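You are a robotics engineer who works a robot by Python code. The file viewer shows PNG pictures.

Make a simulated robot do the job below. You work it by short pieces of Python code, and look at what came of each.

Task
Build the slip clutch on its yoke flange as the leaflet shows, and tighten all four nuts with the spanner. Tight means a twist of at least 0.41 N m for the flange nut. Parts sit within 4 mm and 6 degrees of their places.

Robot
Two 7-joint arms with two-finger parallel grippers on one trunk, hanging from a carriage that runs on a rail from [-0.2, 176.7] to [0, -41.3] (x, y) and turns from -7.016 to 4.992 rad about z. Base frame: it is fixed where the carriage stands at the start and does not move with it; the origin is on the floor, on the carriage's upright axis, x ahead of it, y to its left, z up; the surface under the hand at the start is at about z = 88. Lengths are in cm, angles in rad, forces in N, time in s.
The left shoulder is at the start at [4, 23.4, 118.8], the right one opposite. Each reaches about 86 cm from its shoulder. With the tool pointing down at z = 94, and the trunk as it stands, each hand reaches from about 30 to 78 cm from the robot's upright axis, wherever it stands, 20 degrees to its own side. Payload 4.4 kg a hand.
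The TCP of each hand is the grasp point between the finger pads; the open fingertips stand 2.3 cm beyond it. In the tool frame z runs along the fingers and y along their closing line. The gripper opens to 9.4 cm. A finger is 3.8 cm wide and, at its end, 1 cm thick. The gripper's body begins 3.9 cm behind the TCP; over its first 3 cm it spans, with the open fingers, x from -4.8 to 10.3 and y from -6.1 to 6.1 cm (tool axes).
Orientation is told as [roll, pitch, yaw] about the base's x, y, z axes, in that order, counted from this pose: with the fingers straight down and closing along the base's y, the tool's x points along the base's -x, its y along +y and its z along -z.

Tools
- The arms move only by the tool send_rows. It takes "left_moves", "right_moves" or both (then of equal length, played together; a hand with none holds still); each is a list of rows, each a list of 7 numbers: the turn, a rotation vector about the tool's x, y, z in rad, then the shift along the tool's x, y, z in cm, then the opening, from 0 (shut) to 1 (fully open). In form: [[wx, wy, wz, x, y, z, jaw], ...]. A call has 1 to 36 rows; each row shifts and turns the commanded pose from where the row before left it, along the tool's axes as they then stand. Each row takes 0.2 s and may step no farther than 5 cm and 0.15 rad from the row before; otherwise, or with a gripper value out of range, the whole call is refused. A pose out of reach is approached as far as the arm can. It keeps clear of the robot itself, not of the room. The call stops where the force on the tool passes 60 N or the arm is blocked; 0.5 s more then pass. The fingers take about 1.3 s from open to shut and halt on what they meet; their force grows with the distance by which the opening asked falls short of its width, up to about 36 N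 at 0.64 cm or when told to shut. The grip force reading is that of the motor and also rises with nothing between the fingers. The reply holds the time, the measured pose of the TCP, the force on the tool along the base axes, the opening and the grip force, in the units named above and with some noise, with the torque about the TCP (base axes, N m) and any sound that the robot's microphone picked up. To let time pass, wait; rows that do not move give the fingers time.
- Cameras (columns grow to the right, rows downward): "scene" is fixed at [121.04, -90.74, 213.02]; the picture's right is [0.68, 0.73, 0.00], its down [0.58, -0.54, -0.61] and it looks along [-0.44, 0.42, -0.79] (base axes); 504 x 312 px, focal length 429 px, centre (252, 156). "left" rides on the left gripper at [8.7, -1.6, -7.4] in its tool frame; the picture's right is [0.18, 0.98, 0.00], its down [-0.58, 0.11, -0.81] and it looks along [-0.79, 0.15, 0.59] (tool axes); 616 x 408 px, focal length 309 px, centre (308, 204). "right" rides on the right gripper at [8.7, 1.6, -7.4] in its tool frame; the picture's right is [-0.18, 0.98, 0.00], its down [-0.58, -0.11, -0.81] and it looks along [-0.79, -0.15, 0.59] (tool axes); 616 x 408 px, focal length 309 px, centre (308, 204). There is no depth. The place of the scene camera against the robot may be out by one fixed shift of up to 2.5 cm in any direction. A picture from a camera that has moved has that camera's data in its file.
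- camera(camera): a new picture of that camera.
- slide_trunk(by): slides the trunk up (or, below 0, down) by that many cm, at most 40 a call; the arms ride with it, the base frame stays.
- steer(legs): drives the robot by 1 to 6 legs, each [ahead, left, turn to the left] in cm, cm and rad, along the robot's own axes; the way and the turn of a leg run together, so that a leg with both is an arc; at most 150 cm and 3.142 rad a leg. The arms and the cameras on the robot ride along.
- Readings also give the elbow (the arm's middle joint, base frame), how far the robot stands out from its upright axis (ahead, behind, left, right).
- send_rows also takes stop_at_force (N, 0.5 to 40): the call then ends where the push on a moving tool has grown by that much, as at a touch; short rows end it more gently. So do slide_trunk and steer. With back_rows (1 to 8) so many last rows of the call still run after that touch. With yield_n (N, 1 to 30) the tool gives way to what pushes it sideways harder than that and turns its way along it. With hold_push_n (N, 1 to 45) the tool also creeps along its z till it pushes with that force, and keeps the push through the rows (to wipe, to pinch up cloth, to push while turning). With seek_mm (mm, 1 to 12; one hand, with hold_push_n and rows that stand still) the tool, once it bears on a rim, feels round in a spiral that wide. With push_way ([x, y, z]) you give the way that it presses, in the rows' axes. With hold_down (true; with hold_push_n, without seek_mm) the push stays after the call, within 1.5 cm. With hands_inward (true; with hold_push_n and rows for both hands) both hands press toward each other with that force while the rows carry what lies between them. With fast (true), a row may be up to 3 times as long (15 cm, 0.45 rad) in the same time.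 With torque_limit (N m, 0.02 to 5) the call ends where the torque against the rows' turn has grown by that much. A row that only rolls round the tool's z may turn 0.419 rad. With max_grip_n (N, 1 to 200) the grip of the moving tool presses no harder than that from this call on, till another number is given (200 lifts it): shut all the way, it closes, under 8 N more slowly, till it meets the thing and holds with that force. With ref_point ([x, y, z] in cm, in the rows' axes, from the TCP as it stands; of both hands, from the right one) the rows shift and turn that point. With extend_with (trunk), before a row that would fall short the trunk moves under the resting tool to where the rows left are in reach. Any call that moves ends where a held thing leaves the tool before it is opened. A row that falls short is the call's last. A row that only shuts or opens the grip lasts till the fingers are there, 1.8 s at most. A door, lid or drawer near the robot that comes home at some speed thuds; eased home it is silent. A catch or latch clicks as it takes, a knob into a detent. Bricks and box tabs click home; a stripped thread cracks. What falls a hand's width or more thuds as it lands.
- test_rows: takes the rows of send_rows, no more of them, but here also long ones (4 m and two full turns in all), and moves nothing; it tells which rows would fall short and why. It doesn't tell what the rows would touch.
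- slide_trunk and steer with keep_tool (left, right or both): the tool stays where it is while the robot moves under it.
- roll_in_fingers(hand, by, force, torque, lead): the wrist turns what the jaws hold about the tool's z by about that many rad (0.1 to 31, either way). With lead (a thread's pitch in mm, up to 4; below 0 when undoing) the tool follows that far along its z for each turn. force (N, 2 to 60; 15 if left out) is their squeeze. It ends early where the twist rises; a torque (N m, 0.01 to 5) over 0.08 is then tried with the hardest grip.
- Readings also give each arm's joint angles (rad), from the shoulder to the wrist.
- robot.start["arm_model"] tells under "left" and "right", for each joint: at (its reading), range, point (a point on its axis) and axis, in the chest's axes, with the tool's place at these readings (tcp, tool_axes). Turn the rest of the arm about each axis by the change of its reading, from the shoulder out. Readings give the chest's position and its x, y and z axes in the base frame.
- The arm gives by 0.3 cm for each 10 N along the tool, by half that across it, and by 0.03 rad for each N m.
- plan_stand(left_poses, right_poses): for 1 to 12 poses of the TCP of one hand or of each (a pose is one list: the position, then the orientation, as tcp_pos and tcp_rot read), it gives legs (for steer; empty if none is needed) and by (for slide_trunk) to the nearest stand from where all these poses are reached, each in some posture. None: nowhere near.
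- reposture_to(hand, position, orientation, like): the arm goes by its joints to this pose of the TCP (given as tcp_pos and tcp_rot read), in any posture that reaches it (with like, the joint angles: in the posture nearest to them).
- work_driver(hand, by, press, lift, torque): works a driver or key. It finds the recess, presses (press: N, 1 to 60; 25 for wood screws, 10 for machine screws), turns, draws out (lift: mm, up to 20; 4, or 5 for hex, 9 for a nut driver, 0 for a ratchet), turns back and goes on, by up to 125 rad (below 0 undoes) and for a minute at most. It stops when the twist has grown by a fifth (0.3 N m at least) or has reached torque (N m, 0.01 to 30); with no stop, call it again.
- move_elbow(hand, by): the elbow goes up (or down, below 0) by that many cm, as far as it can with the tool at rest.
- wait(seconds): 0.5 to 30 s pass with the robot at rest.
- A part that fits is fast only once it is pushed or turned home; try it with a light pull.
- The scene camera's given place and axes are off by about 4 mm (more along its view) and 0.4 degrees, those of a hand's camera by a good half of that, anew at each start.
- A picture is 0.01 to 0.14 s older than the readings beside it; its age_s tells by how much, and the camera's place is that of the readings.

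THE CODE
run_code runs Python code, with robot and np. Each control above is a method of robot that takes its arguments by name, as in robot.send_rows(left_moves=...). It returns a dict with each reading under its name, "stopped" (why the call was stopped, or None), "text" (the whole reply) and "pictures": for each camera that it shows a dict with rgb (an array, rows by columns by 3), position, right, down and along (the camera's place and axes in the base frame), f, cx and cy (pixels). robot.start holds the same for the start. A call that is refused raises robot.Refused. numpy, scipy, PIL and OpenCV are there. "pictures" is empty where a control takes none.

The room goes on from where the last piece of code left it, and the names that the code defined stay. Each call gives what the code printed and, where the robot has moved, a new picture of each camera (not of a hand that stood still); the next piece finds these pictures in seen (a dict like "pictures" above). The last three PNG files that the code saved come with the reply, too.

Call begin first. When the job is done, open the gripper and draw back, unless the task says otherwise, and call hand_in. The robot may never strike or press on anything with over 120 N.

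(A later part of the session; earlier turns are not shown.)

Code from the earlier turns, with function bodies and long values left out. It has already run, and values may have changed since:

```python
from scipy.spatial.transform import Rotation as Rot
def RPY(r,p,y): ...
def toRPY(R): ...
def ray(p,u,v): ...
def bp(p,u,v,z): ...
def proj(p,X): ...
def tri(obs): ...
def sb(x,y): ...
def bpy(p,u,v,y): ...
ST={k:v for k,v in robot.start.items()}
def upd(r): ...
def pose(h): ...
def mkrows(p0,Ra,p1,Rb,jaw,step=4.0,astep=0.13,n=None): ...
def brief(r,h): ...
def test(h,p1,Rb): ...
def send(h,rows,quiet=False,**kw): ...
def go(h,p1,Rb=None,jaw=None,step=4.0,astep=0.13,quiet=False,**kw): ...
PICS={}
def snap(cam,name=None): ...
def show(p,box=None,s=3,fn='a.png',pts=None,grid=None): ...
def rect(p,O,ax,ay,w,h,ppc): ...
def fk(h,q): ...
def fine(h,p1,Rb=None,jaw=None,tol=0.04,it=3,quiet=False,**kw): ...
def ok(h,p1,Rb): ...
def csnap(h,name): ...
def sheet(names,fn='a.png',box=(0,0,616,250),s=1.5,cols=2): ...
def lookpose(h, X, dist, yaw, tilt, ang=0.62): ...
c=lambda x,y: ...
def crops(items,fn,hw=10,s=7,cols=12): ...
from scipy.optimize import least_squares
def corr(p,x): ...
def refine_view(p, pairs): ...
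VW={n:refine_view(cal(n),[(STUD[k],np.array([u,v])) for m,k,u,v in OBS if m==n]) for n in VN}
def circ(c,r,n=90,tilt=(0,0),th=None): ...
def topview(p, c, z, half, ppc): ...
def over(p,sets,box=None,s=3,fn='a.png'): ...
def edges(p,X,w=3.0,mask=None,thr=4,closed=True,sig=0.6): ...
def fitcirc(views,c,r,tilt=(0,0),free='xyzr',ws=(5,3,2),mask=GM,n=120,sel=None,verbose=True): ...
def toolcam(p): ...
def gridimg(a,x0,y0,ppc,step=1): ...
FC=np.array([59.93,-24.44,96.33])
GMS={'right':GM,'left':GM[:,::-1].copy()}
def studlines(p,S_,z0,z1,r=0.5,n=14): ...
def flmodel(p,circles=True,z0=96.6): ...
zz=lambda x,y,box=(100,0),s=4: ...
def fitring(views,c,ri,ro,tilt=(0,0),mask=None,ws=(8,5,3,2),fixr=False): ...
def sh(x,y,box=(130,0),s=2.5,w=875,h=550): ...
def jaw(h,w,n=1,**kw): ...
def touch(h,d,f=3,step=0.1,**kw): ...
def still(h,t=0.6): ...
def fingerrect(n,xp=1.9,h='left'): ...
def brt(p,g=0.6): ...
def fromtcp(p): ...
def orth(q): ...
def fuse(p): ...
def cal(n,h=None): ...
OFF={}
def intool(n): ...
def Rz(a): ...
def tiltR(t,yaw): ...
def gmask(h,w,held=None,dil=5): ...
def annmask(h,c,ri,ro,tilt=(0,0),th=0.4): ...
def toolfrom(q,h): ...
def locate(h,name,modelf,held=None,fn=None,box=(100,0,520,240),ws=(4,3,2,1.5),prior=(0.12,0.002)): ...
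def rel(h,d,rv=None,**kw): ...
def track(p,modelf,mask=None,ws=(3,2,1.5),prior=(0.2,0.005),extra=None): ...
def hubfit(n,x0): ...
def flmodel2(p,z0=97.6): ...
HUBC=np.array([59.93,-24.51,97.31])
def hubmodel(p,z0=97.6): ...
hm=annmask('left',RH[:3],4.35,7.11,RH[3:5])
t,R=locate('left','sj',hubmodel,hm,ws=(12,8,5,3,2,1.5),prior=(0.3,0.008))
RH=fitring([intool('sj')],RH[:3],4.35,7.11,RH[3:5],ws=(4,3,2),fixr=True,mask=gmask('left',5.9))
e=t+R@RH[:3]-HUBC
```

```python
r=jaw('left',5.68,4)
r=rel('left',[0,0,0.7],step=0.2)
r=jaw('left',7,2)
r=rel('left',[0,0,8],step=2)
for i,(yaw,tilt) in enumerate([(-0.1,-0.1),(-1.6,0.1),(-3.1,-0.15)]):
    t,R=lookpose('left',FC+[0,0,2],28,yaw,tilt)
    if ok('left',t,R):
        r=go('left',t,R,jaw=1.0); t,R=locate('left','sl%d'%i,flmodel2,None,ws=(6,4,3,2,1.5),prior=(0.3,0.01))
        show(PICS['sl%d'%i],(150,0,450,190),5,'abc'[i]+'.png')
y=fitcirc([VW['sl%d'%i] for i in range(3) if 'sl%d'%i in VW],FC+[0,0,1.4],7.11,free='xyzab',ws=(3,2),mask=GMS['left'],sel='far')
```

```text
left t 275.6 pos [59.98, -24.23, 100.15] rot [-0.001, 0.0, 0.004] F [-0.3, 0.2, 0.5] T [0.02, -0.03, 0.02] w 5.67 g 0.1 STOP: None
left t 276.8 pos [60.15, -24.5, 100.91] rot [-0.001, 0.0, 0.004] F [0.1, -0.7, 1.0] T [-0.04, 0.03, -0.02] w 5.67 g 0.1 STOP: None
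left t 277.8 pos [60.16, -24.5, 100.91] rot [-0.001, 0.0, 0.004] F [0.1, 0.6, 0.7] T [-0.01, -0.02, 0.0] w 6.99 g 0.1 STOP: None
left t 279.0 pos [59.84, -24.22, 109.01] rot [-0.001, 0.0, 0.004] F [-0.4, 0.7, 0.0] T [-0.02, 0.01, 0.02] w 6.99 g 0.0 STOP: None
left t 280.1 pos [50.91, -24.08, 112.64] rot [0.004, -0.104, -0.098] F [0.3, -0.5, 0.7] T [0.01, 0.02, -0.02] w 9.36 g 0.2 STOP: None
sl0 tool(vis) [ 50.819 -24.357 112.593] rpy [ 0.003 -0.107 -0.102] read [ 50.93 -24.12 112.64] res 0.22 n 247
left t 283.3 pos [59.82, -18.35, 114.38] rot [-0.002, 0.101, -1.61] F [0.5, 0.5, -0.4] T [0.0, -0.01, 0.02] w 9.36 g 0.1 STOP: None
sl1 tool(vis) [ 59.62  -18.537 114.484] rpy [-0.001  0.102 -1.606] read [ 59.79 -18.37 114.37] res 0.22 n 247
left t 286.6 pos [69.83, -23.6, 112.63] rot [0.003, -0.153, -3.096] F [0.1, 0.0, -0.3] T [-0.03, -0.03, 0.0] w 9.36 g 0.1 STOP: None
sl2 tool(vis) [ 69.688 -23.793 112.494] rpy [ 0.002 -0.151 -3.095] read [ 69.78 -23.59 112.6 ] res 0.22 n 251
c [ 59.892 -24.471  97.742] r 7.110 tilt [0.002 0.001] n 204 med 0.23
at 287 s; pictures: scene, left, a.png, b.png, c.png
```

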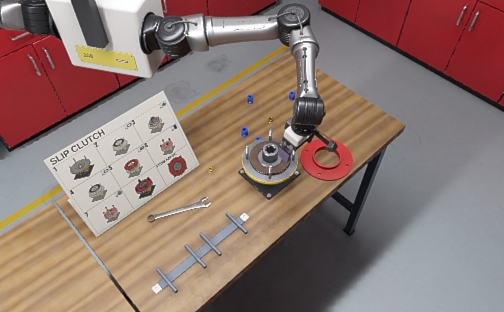

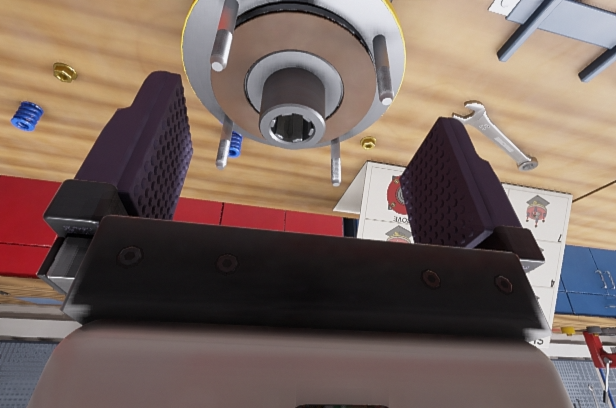

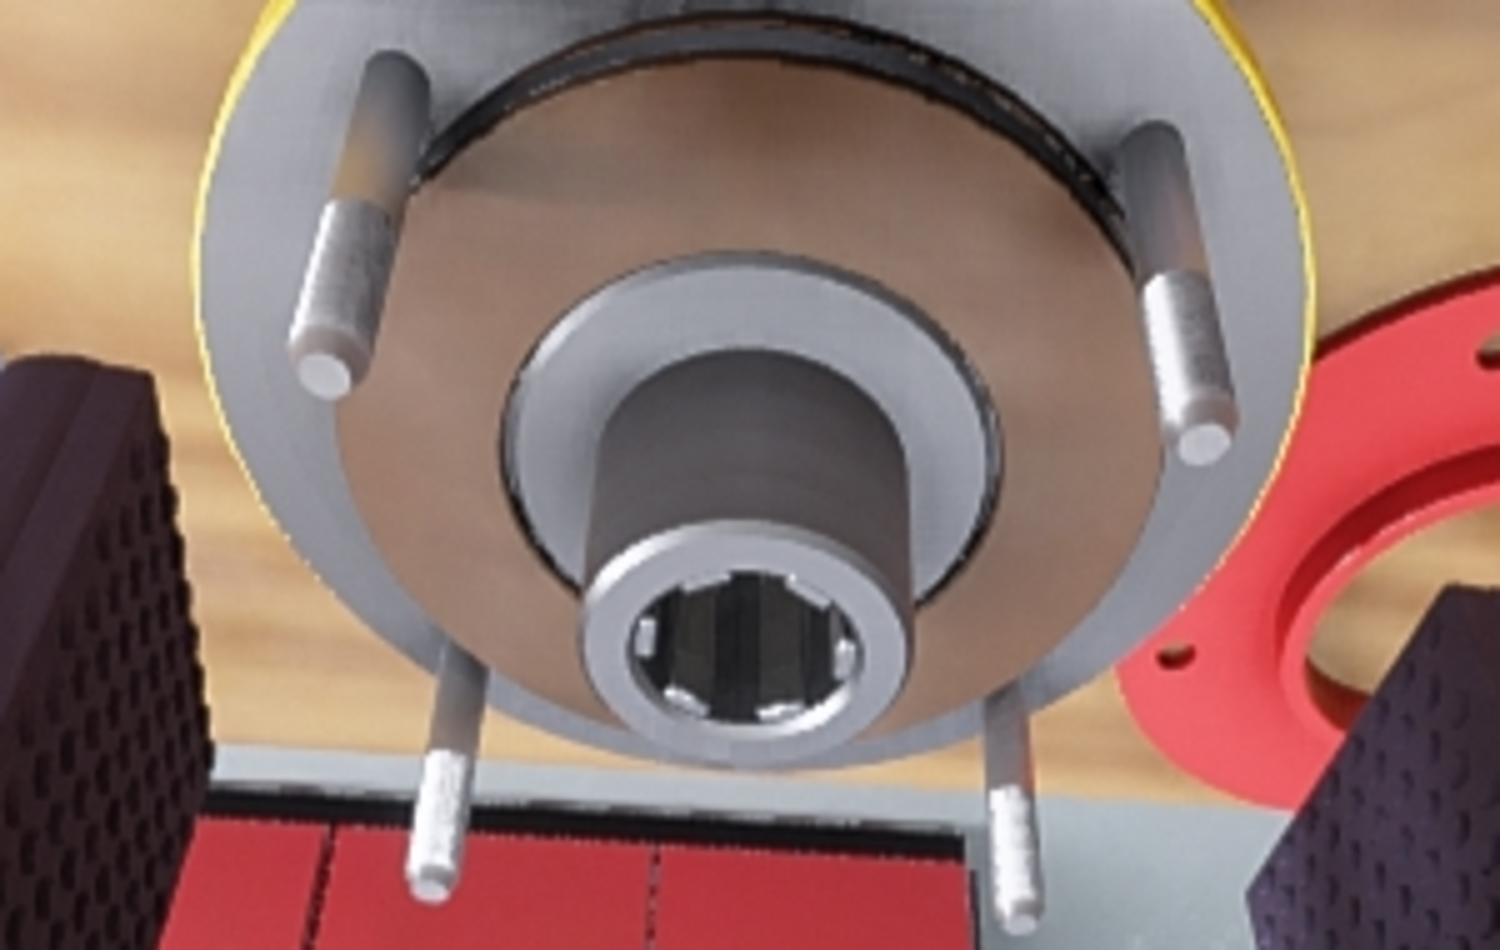

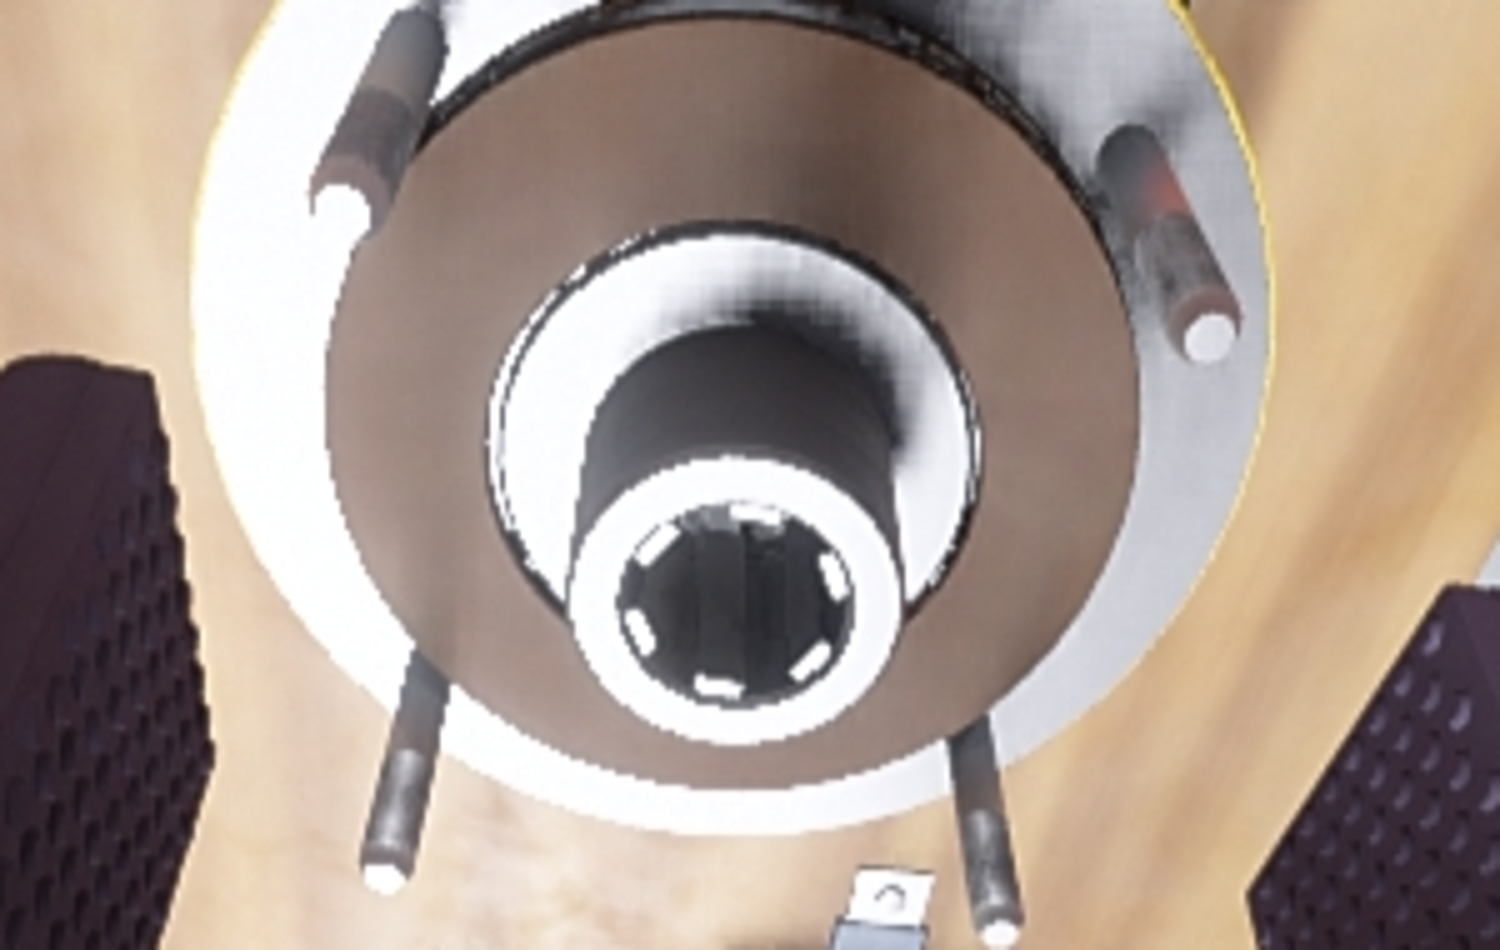

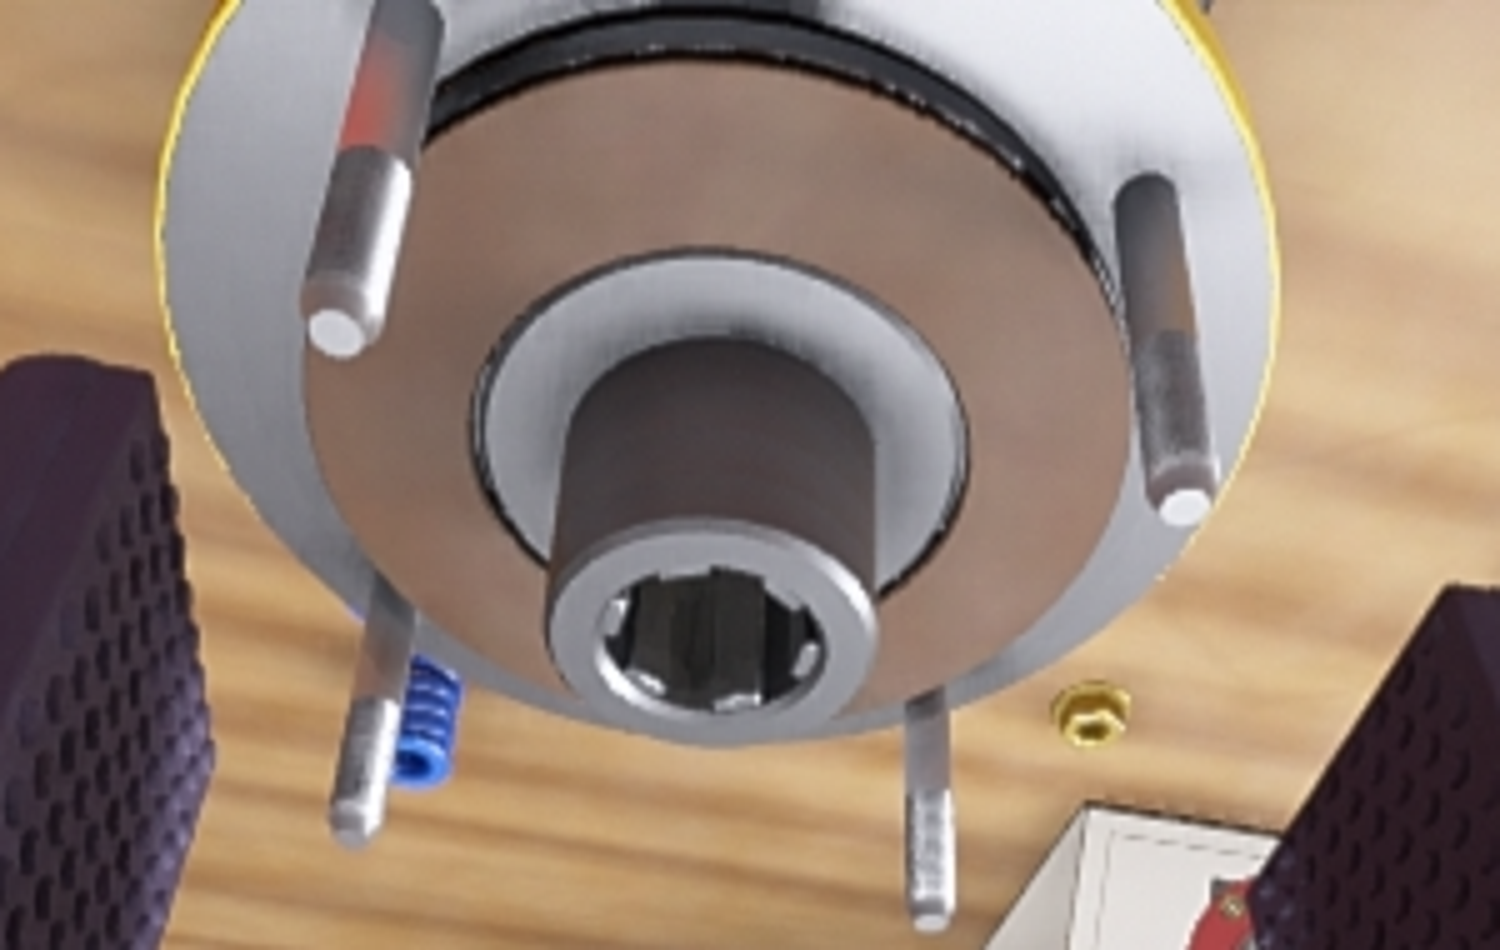

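```python
PY=np.radians(21.9-90)
r=go('left',[69.8,-8,112],RPY(0,0,-2.0))
r=go('left',[69.8,-4.5,101],RPY(0,0,PY),jaw=5.2/9.4)
r=go('left',[69.8,-4.5,94.0],RPY(0,0,PY),step=2);print(ST['left_elbow'],ST['left_joint angles'])
still('left');csnap('left','pa')
def platemodel(x):
    R=Rot.from_rotvec([x[3],x[4],0]).as_matrix()@Rz(x[5]);c=x[:3]
    def C(o,r,n,th=None): return c+(circ(o,r,n,th=th))@R.T
    M=[(C([0,0,0],9.69,200),True),(C([0,0,-1.35],4.70,90),True),(C([0,0,-1.35],5.3,0,np.linspace(-1.1,1.1,30)),False),(C([0,0,0],5.3,0,np.linspace(-1.0,1.0,30)),False)]
    for a in range(4): M.append((C([7.96*np.cos(a*np.pi/2),7.96*np.sin(a*np.pi/2),0],0.55,28),True))
    return M
def fitmodel(p,mod,x0,mask,ws=(10,6,4,2),fn='a.png',free=None,box=(0,0,616,260),s=3,thr=4):
    x=np.array(x0,float);idx=list(range(len(x))) if free is None else free
    for w in ws:
        E=[edges(p,X,w,mask,closed=cl,thr=thr) for X,cl in mod(x)]
        def f(y):
            z=x.copy();z[idx]=y
            return np.concatenate([((proj(p,X)-e)*nr).sum(1)[g] for (X,cl),(e,nr,g) in zip(mod(z),E)])
        so=least_squares(f,x[idx],loss='cauchy',f_scale=max(.5,w/4));x[idx]=so.x
    print('fit',x.round(4),'res %.2f'%np.median(abs(so.fun)),[int(e[2].sum()) for e in E])
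    if fn: over(p,[a for a,b in mod(x)],box,s,fn)
    return x
PL=fitmodel(intool('pa'),platemodel,[0,0,94-88.6,0,0,0],gmask('left',5.2))
```

```text
left t 289.3 pos [69.86, -7.73, 111.82] rot [0.005, 0.003, -1.999] F [-0.8, -0.7, 0.3] T [-0.01, -0.02, 0.01] w 9.36 g 0.1 STOP: None
left t 291.3 pos [69.66, -4.7, 101.21] rot [-0.002, 0.004, -1.191] F [-0.1, -0.8, 0.1] T [0.03, -0.04, 0.02] w 5.17 g 0.0 STOP: None
left t 292.7 pos [69.77, -4.63, 93.95] rot [-0.002, 0.004, -1.193] F [0.1, 0.0, 0.4] T [0.05, -0.01, -0.03] w 5.17 g 0.1 STOP: None
[44.19, -0.27, 130.3] [1.36, 1.991, -2.101, 1.401, 1.826, -0.885, -0.906]
left t 293.3 pos [69.85, -4.55, 93.86] rot [-0.002, 0.004, -1.193] F [0.7, -0.3, -0.1] T [0.0, -0.01, -0.01] w 5.17 g 0.0 STOP: None
fit [ 0.062 -0.077  5.151 -0.005 -0.002 -0.004] res 0.22 [88, 51, 13, 7, 0, 28, 28, 28]
at 293 s; pictures: scene, left, a.png
```

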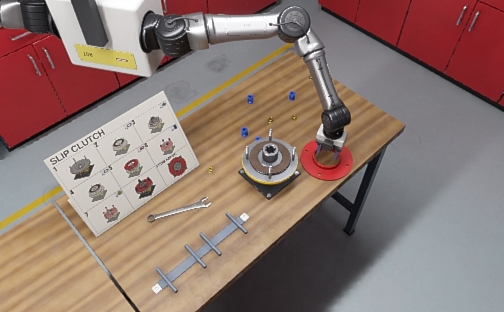

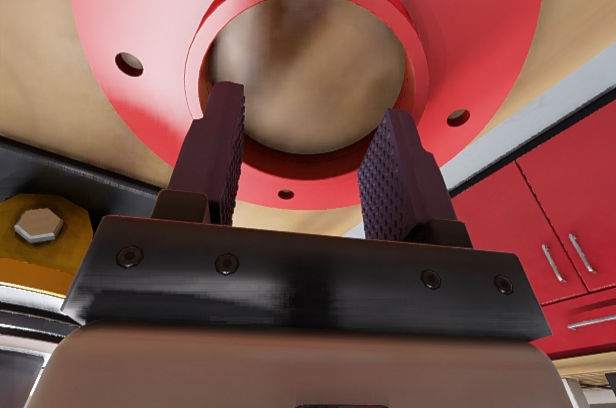

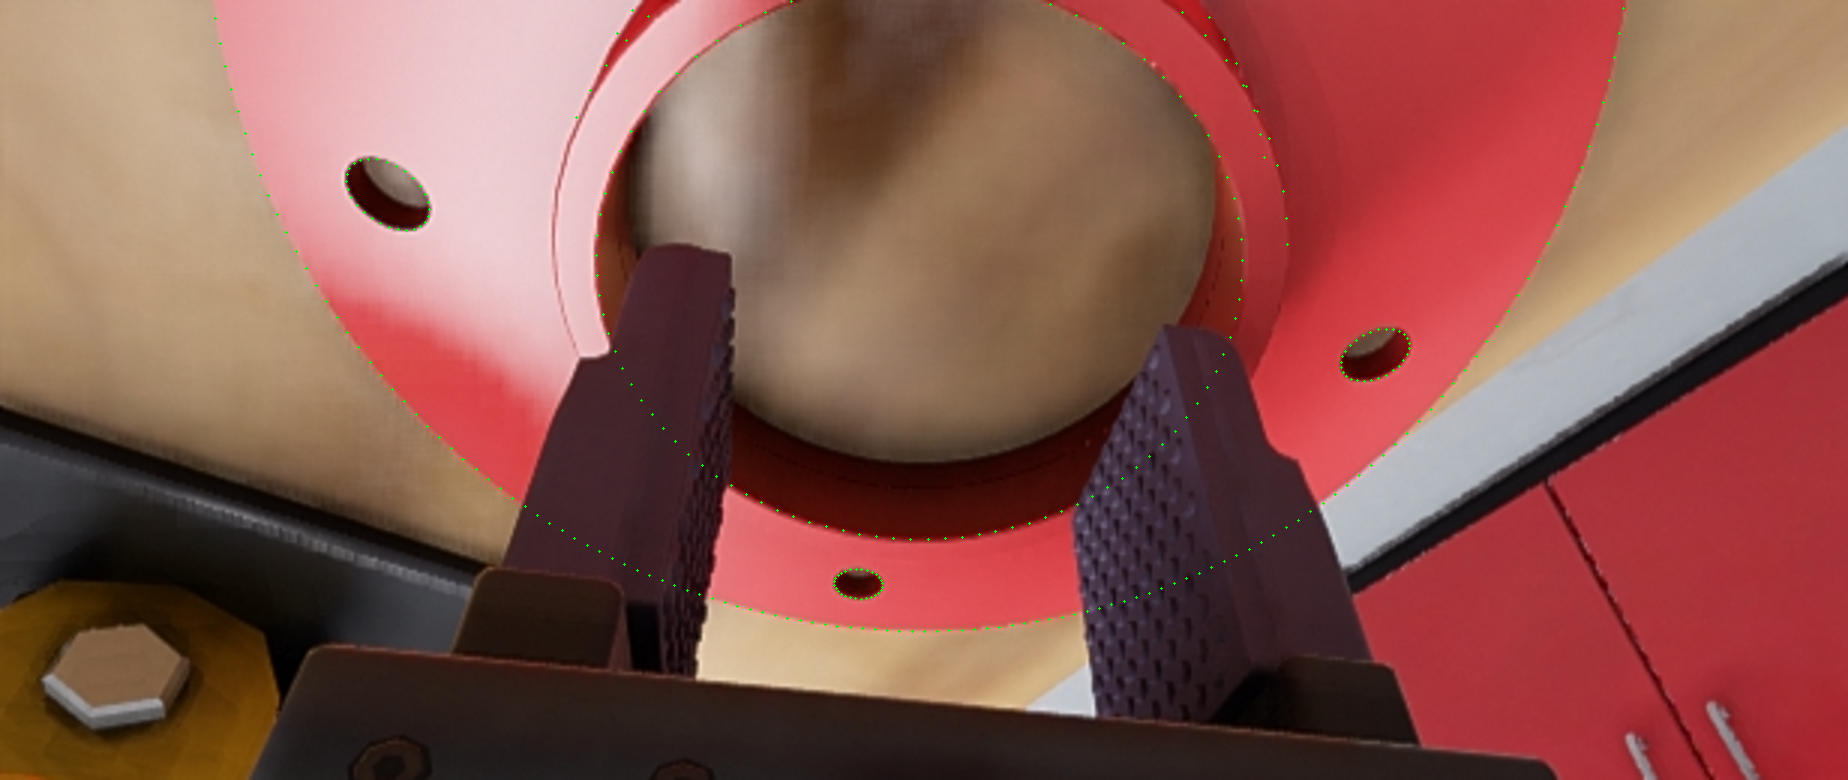

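```python
p,R=pose('left')
r=touch('left',R@np.array([0.0,-0.07,3.28]),f=4,step=0.25)
for w in (6.1,6.7,7.6): r=jaw('left',w,3)
csnap('left','pb')
r=rel('left',[0,0,1.2],step=0.3); still('left');csnap('left','pc'); still('left',4.0);csnap('left','pd')
for n in('pb','pc','pd'): PL=fitmodel(intool(n),platemodel,[0,0,1.87,0,0,0],gmask('left',6.6))
```

```text
left t 296.4 pos [69.76, -4.6, 90.76] rot [-0.002, 0.004, -1.193] F [0.5, -0.1, -0.3] T [0.03, 0.04, 0.0] w 5.17 g 0.1 STOP: None
left t 297.6 pos [69.77, -4.6, 90.76] rot [-0.002, 0.004, -1.193] F [-0.8, -0.5, 0.9] T [-0.01, -0.03, -0.03] w 6.05 g 0.0 STOP: None
left t 298.8 pos [69.79, -4.59, 90.76] rot [0.0, 0.004, -1.193] F [0.9, 0.6, 0.2] T [0.03, -0.04, 0.0] w 6.44 g 0.1 STOP: None
left t 304.4 pos [69.79, -4.59, 90.76] rot [0.0, 0.004, -1.193] F [0.4, -0.5, 0.3] T [-0.01, -0.02, -0.03] w 6.49 g 0.1 STOP: None
left t 306.1 pos [69.53, -4.72, 91.43] rot [-0.002, 0.004, -1.193] F [0.6, -0.5, -13.8] T [-0.01, 0.01, 0.02] w 6.49 g 0.1 STOP: None
left t 306.8 pos [69.54, -4.76, 91.52] rot [-0.002, 0.004, -1.193] F [0.5, -0.2, -13.2] T [0.02, 0.0, -0.02] w 6.5 g 0.0 STOP: None
left t 311.0 pos [69.54, -4.77, 91.51] rot [-0.002, 0.004, -1.193] F [0.3, 0.1, -13.2] T [0.02, 0.0, 0.02] w 6.5 g 0.0 STOP: None
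fit [ 0.093 -0.003  1.9   -0.001 -0.004 -0.001] res 0.28 [57, 48, 23, 20, 0, 25, 0, 28]
fit [ 0.1    0.001  1.911 -0.     0.003 -0.001] res 0.22 [58, 49, 24, 21, 0, 28, 0, 28]
fit [ 0.103 -0.004  1.927 -0.001  0.01  -0.002] res 0.23 [57, 48, 24, 20, 0, 28, 0, 28]
at 311 s; pictures: scene, left, a.png
```

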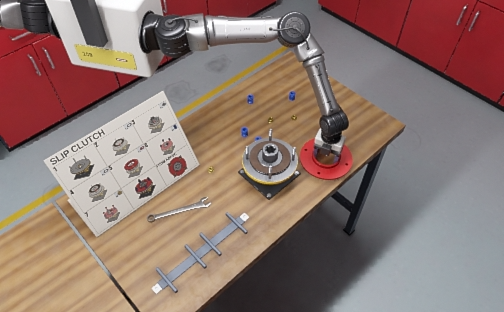

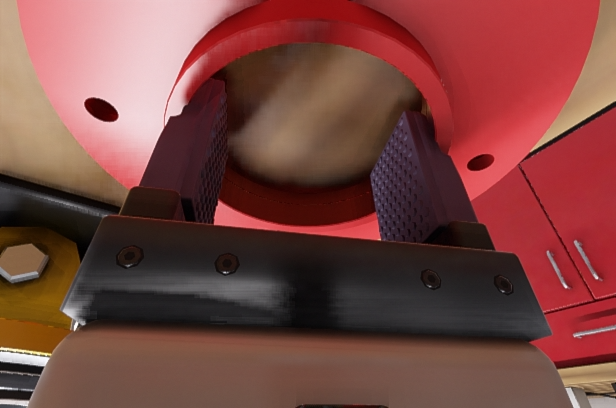

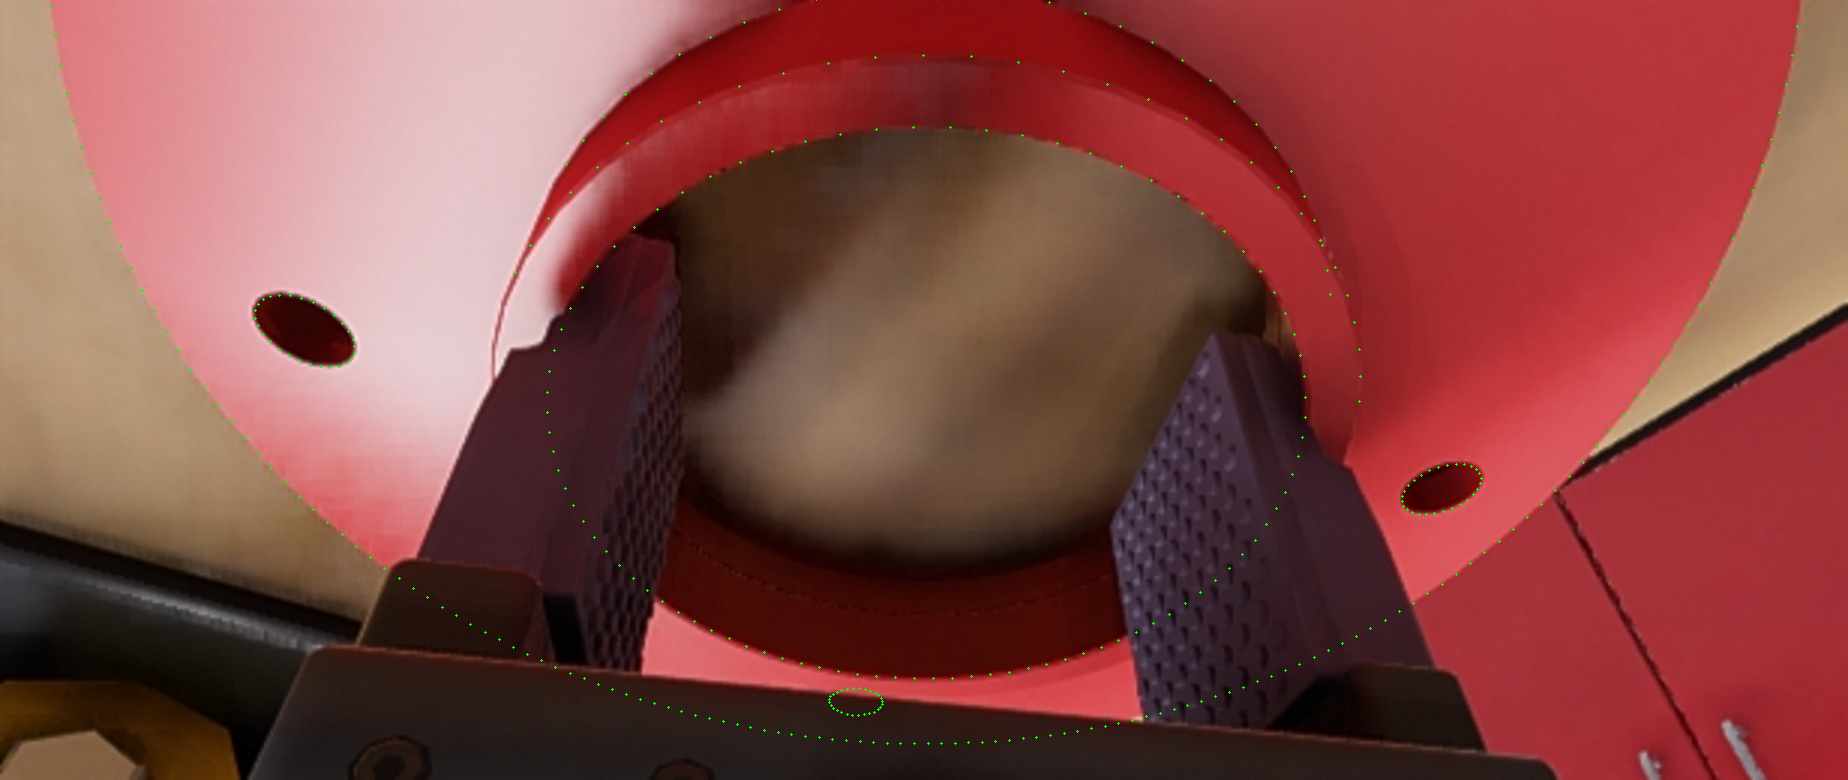

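```python
def pmodel(p):
    M=hubmodel(p,97.9)
    d=p['position'][:2]-FC[:2];a=np.arctan2(d[1],d[0])
    M.append((circ([59.892,-24.471,97.74],7.11,th=a+np.linspace(2.2,2*np.pi-2.2,40)),False))
    return M
def platemask(x):
    return annmask('left',x[:3],4.7,9.72,x[3:5],th=0.55)|annmask('left',x[:3]-[0,0,1.35],4.7,5.35,x[3:5],th=0.7)
def platestate(name,fn='a.png'):
    global PL
    upd(robot.wait(seconds=0.5)); csnap('left',name)
    PL=fitmodel(intool(name),platemodel,PL,gmask('left',6.6),ws=(8,4,2),fn=None)
    p=cal(name);p['position']=p['position']-OFF['left']
    q,x_,m,ed=track(p,pmodel,gmask('left',6.6,platemask(PL)),ws=(10,6,4,3,2,1.5),prior=(0.25,0.006));t,R=toolfrom(q,'left');VW[name]=q
    Rp=R@Rot.from_rotvec([PL[3],PL[4],0]).as_matrix()@Rz(PL[5]); c=t+R@PL[:3]+0.55*Rp[:,2]
    rp=toRPY(Rp); print('plate bottom centre',c-FC,'z',c[2].round(2),'rpy',rp.round(4),'read',ST['left_tcp_rot'],'F',ST['left_wrist_force'],'res %.2f'%m,len(ed[0]))
    if fn: over(q,[ed[0]],(0,0,616,240),3,fn)
    return c,Rp
p,R=pose('left')
r=go('left',[p[0],p[1],108],step=2.0)
tg=FC+OFF['left']
r=go('left',[tg[0],tg[1],108],RPY(0,0,-np.pi/4),step=1.8)
r=go('left',[tg[0],tg[1],106.3],RPY(0,0,-np.pi/4),step=0.8)
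c_,Rp=platestate('pe')
```

```text
left t 315.4 pos [69.4, -4.53, 107.94] rot [-0.002, 0.004, -1.193] F [0.3, -0.8, -13.4] T [0.05, 0.01, 0.02] w 6.5 g 0.1 STOP: None
left t 318.5 pos [60.2, -24.05, 108.05] rot [-0.002, -0.004, -0.778] F [0.2, -0.7, -13.4] T [0.04, 0.02, -0.01] w 6.5 g 0.0 STOP: None
left t 319.5 pos [59.92, -24.29, 106.28] rot [0.004, -0.006, -0.791] F [0.0, -0.4, -12.9] T [-0.01, -0.02, 0.02] w 6.5 g 0.0 STOP: None
fit [ 0.111  0.004  1.95   0.001  0.019 -0.001] res 0.22 [57, 46, 25, 21, 0, 28, 0, 27]
plate bottom centre [ 0.12  -0.147  7.236] z 103.57 rpy [ 0.005  0.012 -0.787] read [0.004, -0.006, -0.791] F [-0.1, 0.1, -12.8] res 0.19 148
at 320 s; pictures: scene, left, a.png
```

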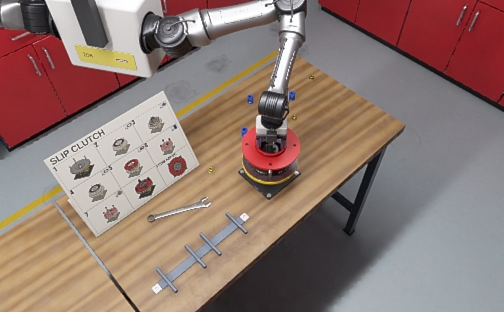

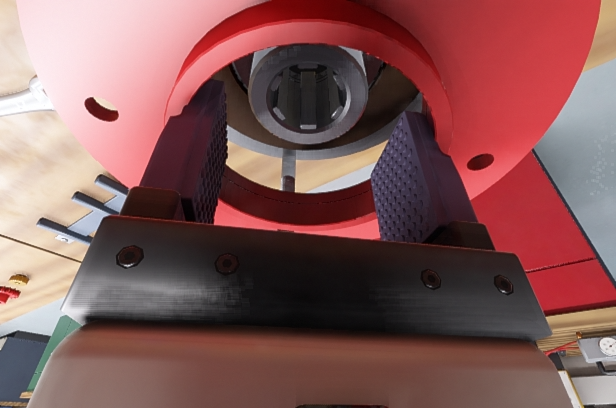

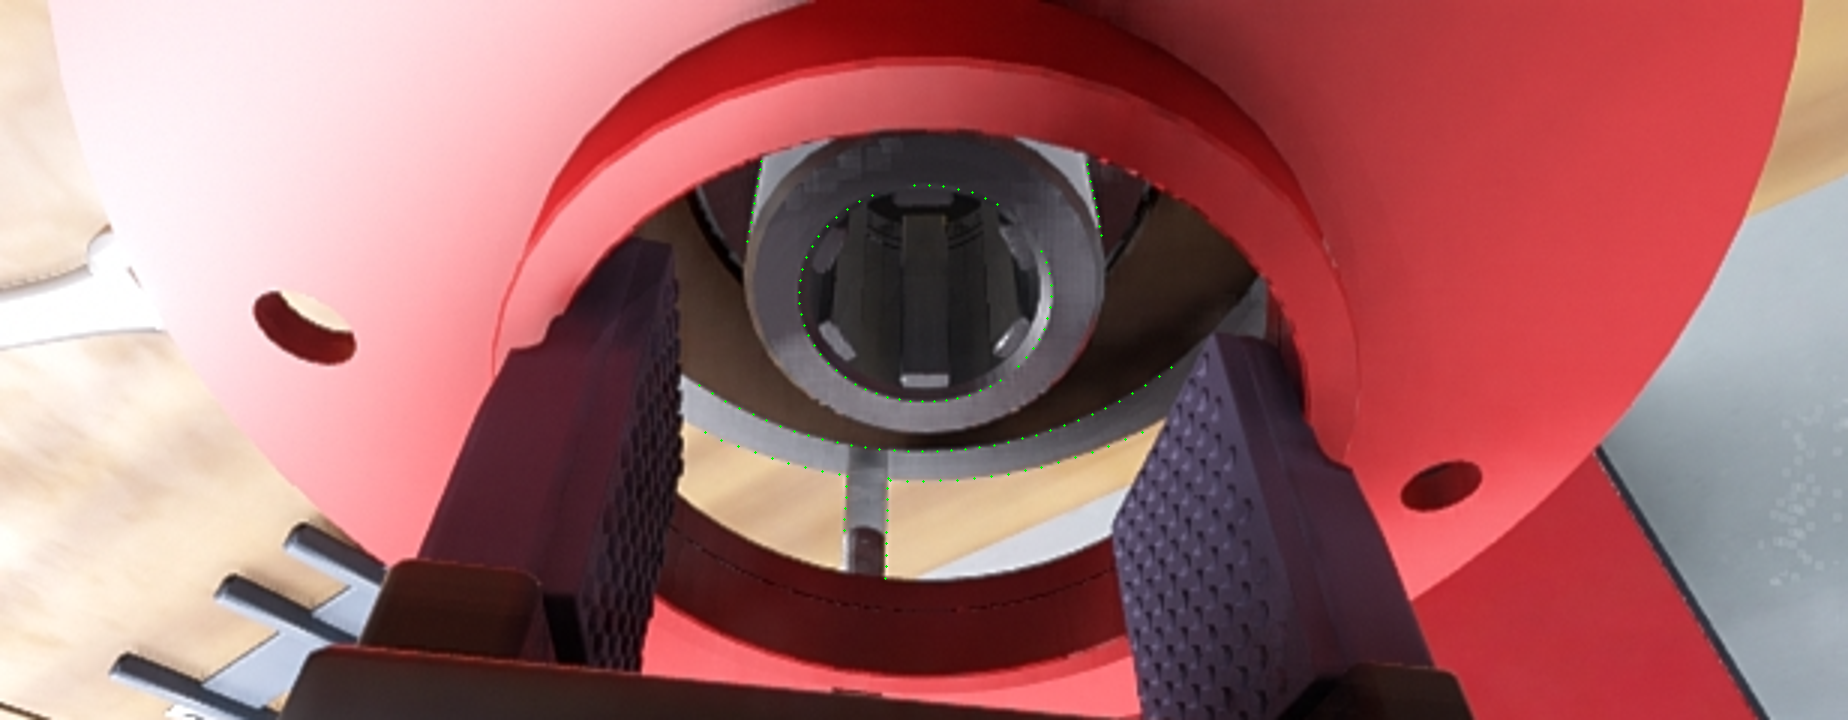

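```python
def fixplate(c,Rp,dz,g=0.9):
    rv=Rot.from_matrix(RPY(0,0,-np.pi/4)@Rp.T).as_rotvec()
    d=np.r_[-(c-FC)[:2]*g,dz]-np.cross(rv,[0,0,-2.5])
    return rel('left',d,rv)
r=fixplate(c_,Rp,-0.45)
c_,Rp=platestate('pf')
```

```text
left t 323.0 pos [59.87, -24.17, 105.88] rot [-0.008, -0.014, -0.79] F [0.7, -0.1, -12.9] T [0.01, -0.02, 0.02] w 6.5 g 0.0 STOP: None
fit [ 0.114  0.004  1.957  0.001  0.023 -0.001] res 0.24 [57, 48, 21, 21, 0, 28, 0, 27]
plate bottom centre [-0.015 -0.018  6.794] z 103.12 rpy [-0.005  0.007 -0.787] read [-0.004, -0.01, -0.788] F [0.2, 0.5, -13.1] res 0.21 155
at 324 s; pictures: scene, left, a.png
```

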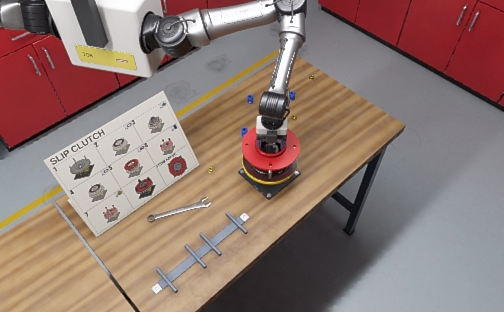

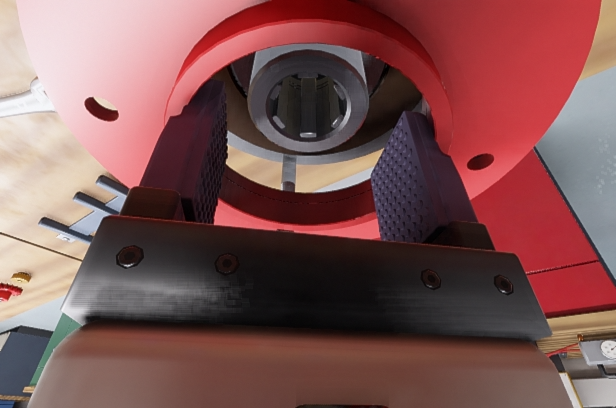

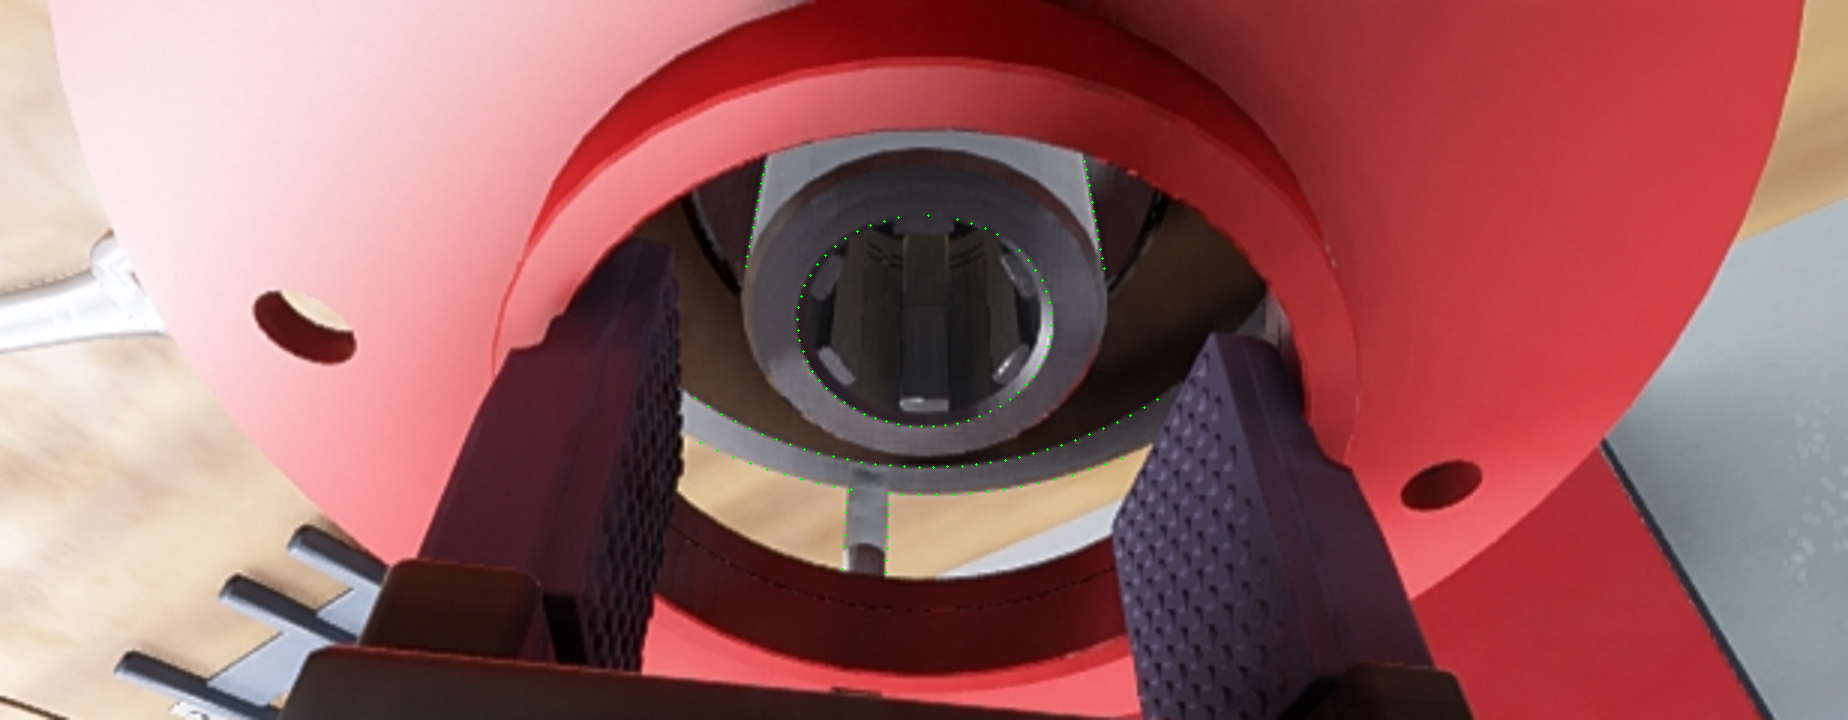

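```python
r=touch('left',[0,0,-1.6],f=8,step=0.1)
c_,Rp=platestate('pg')
```

```text
left t 329.1 pos [60.05, -24.3, 104.43] rot [-0.004, -0.01, -0.788] F [0.1, 1.3, -12.8] T [0.01, 0.0, -0.03] w 6.5 g 0.1 STOP: None
fit [0.116 0.002 1.961 0.    0.024 0.002] res 0.28 [58, 49, 21, 21, 0, 18, 0, 21]
plate bottom centre [ 0.082 -0.108  5.224] z 101.55 rpy [-0.005  0.008 -0.79 ] read [-0.004, -0.01, -0.788] F [0.5, 1.2, -13.4] res 0.21 136
at 330 s; pictures: scene, left, a.png
```

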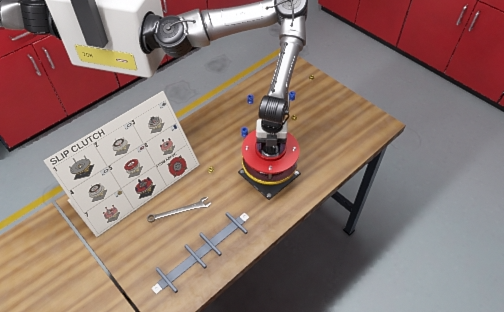

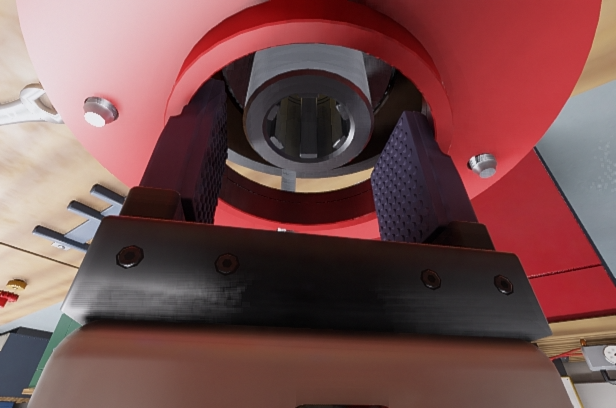

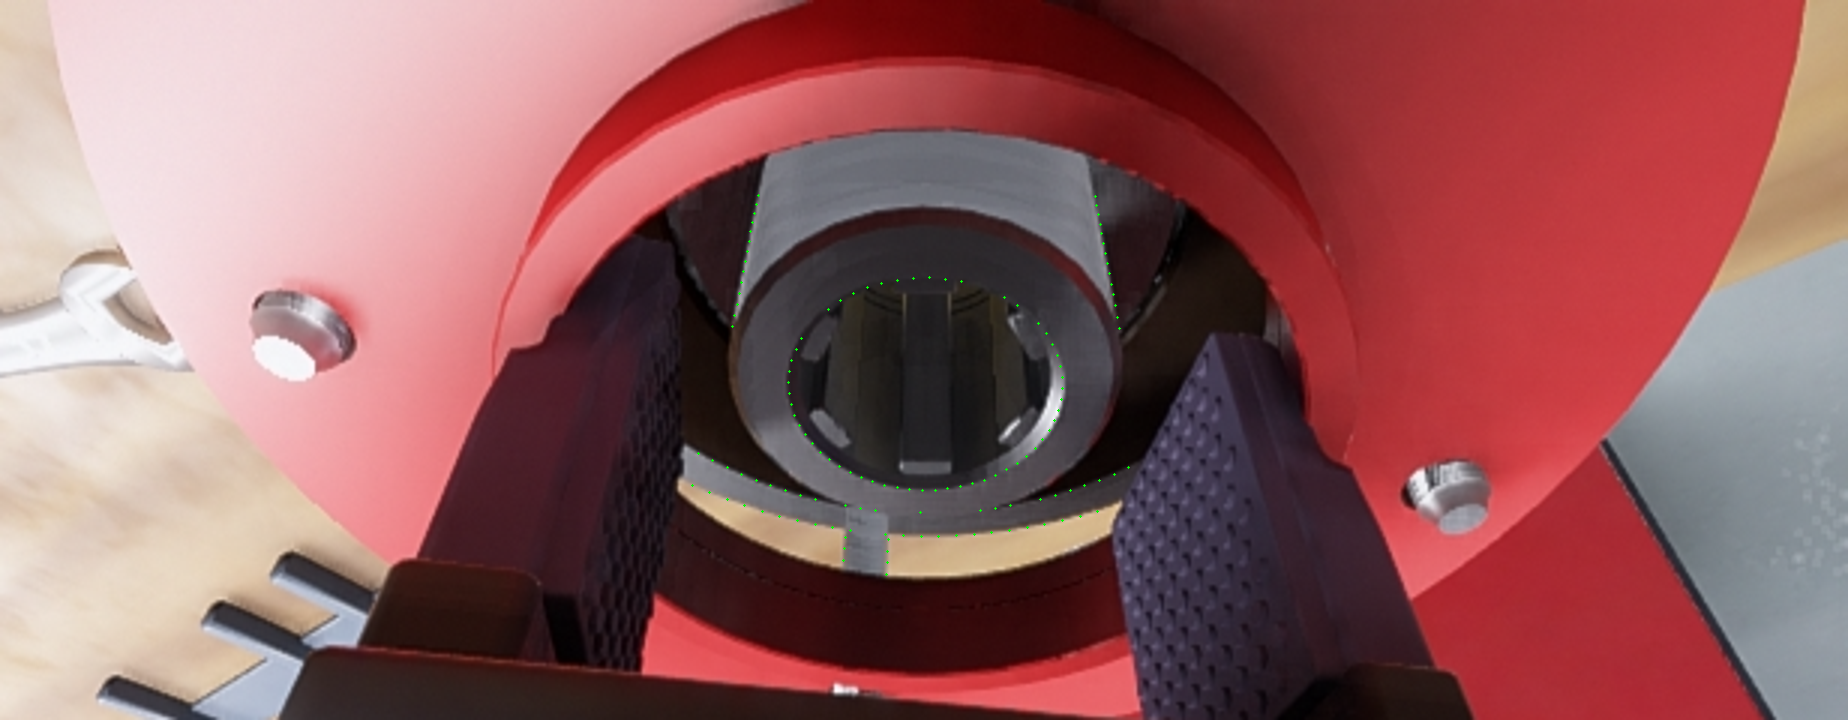

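```python
r=rel('left',[-0.04,0.07,-0.2])
r=touch('left',[0,0,-3.0],f=10,step=0.15)
if not r['stopped']: r=touch('left',[0,0,-1.4],f=14,step=0.07)
c_,Rp=platestate('ph')
```

```text
left t 332.5 pos [59.93, -24.21, 104.03] rot [-0.007, -0.013, -0.789] F [0.0, -0.7, -13.4] T [0.01, -0.02, 0.03] w 6.5 g 0.0 STOP: None
left t 336.8 pos [59.97, -24.29, 101.16] rot [-0.006, -0.012, -0.79] F [-0.2, 0.6, -13.1] T [0.03, -0.01, 0.01] w 6.51 g 0.1 STOP: None
left t 341.5 pos [60.13, -24.25, 100.75] rot [0.0, -0.024, -0.79] F [-1.2, 0.3, -0.3] T [0.06, -0.09, 0.03] w 6.51 g 0.0 STOP: stopped in row 20 (left hand): the force on the tool changed by as much as was asked; the commanded pose now lies on the row's line, as far along as the tool got
fit [ 0.128 -0.004  1.967 -0.     0.023 -0.001] res 0.32 [56, 39, 23, 20, 0, 22, 0, 21]
plate bottom centre [ 0.063 -0.092  1.55 ] z 97.88 rpy [-0.     0.003 -0.787] read [0.0, -0.023, -0.79] F [-0.5, 0.3, 0.3] res 0.22 82
at 342 s; pictures: scene, left, a.png
```

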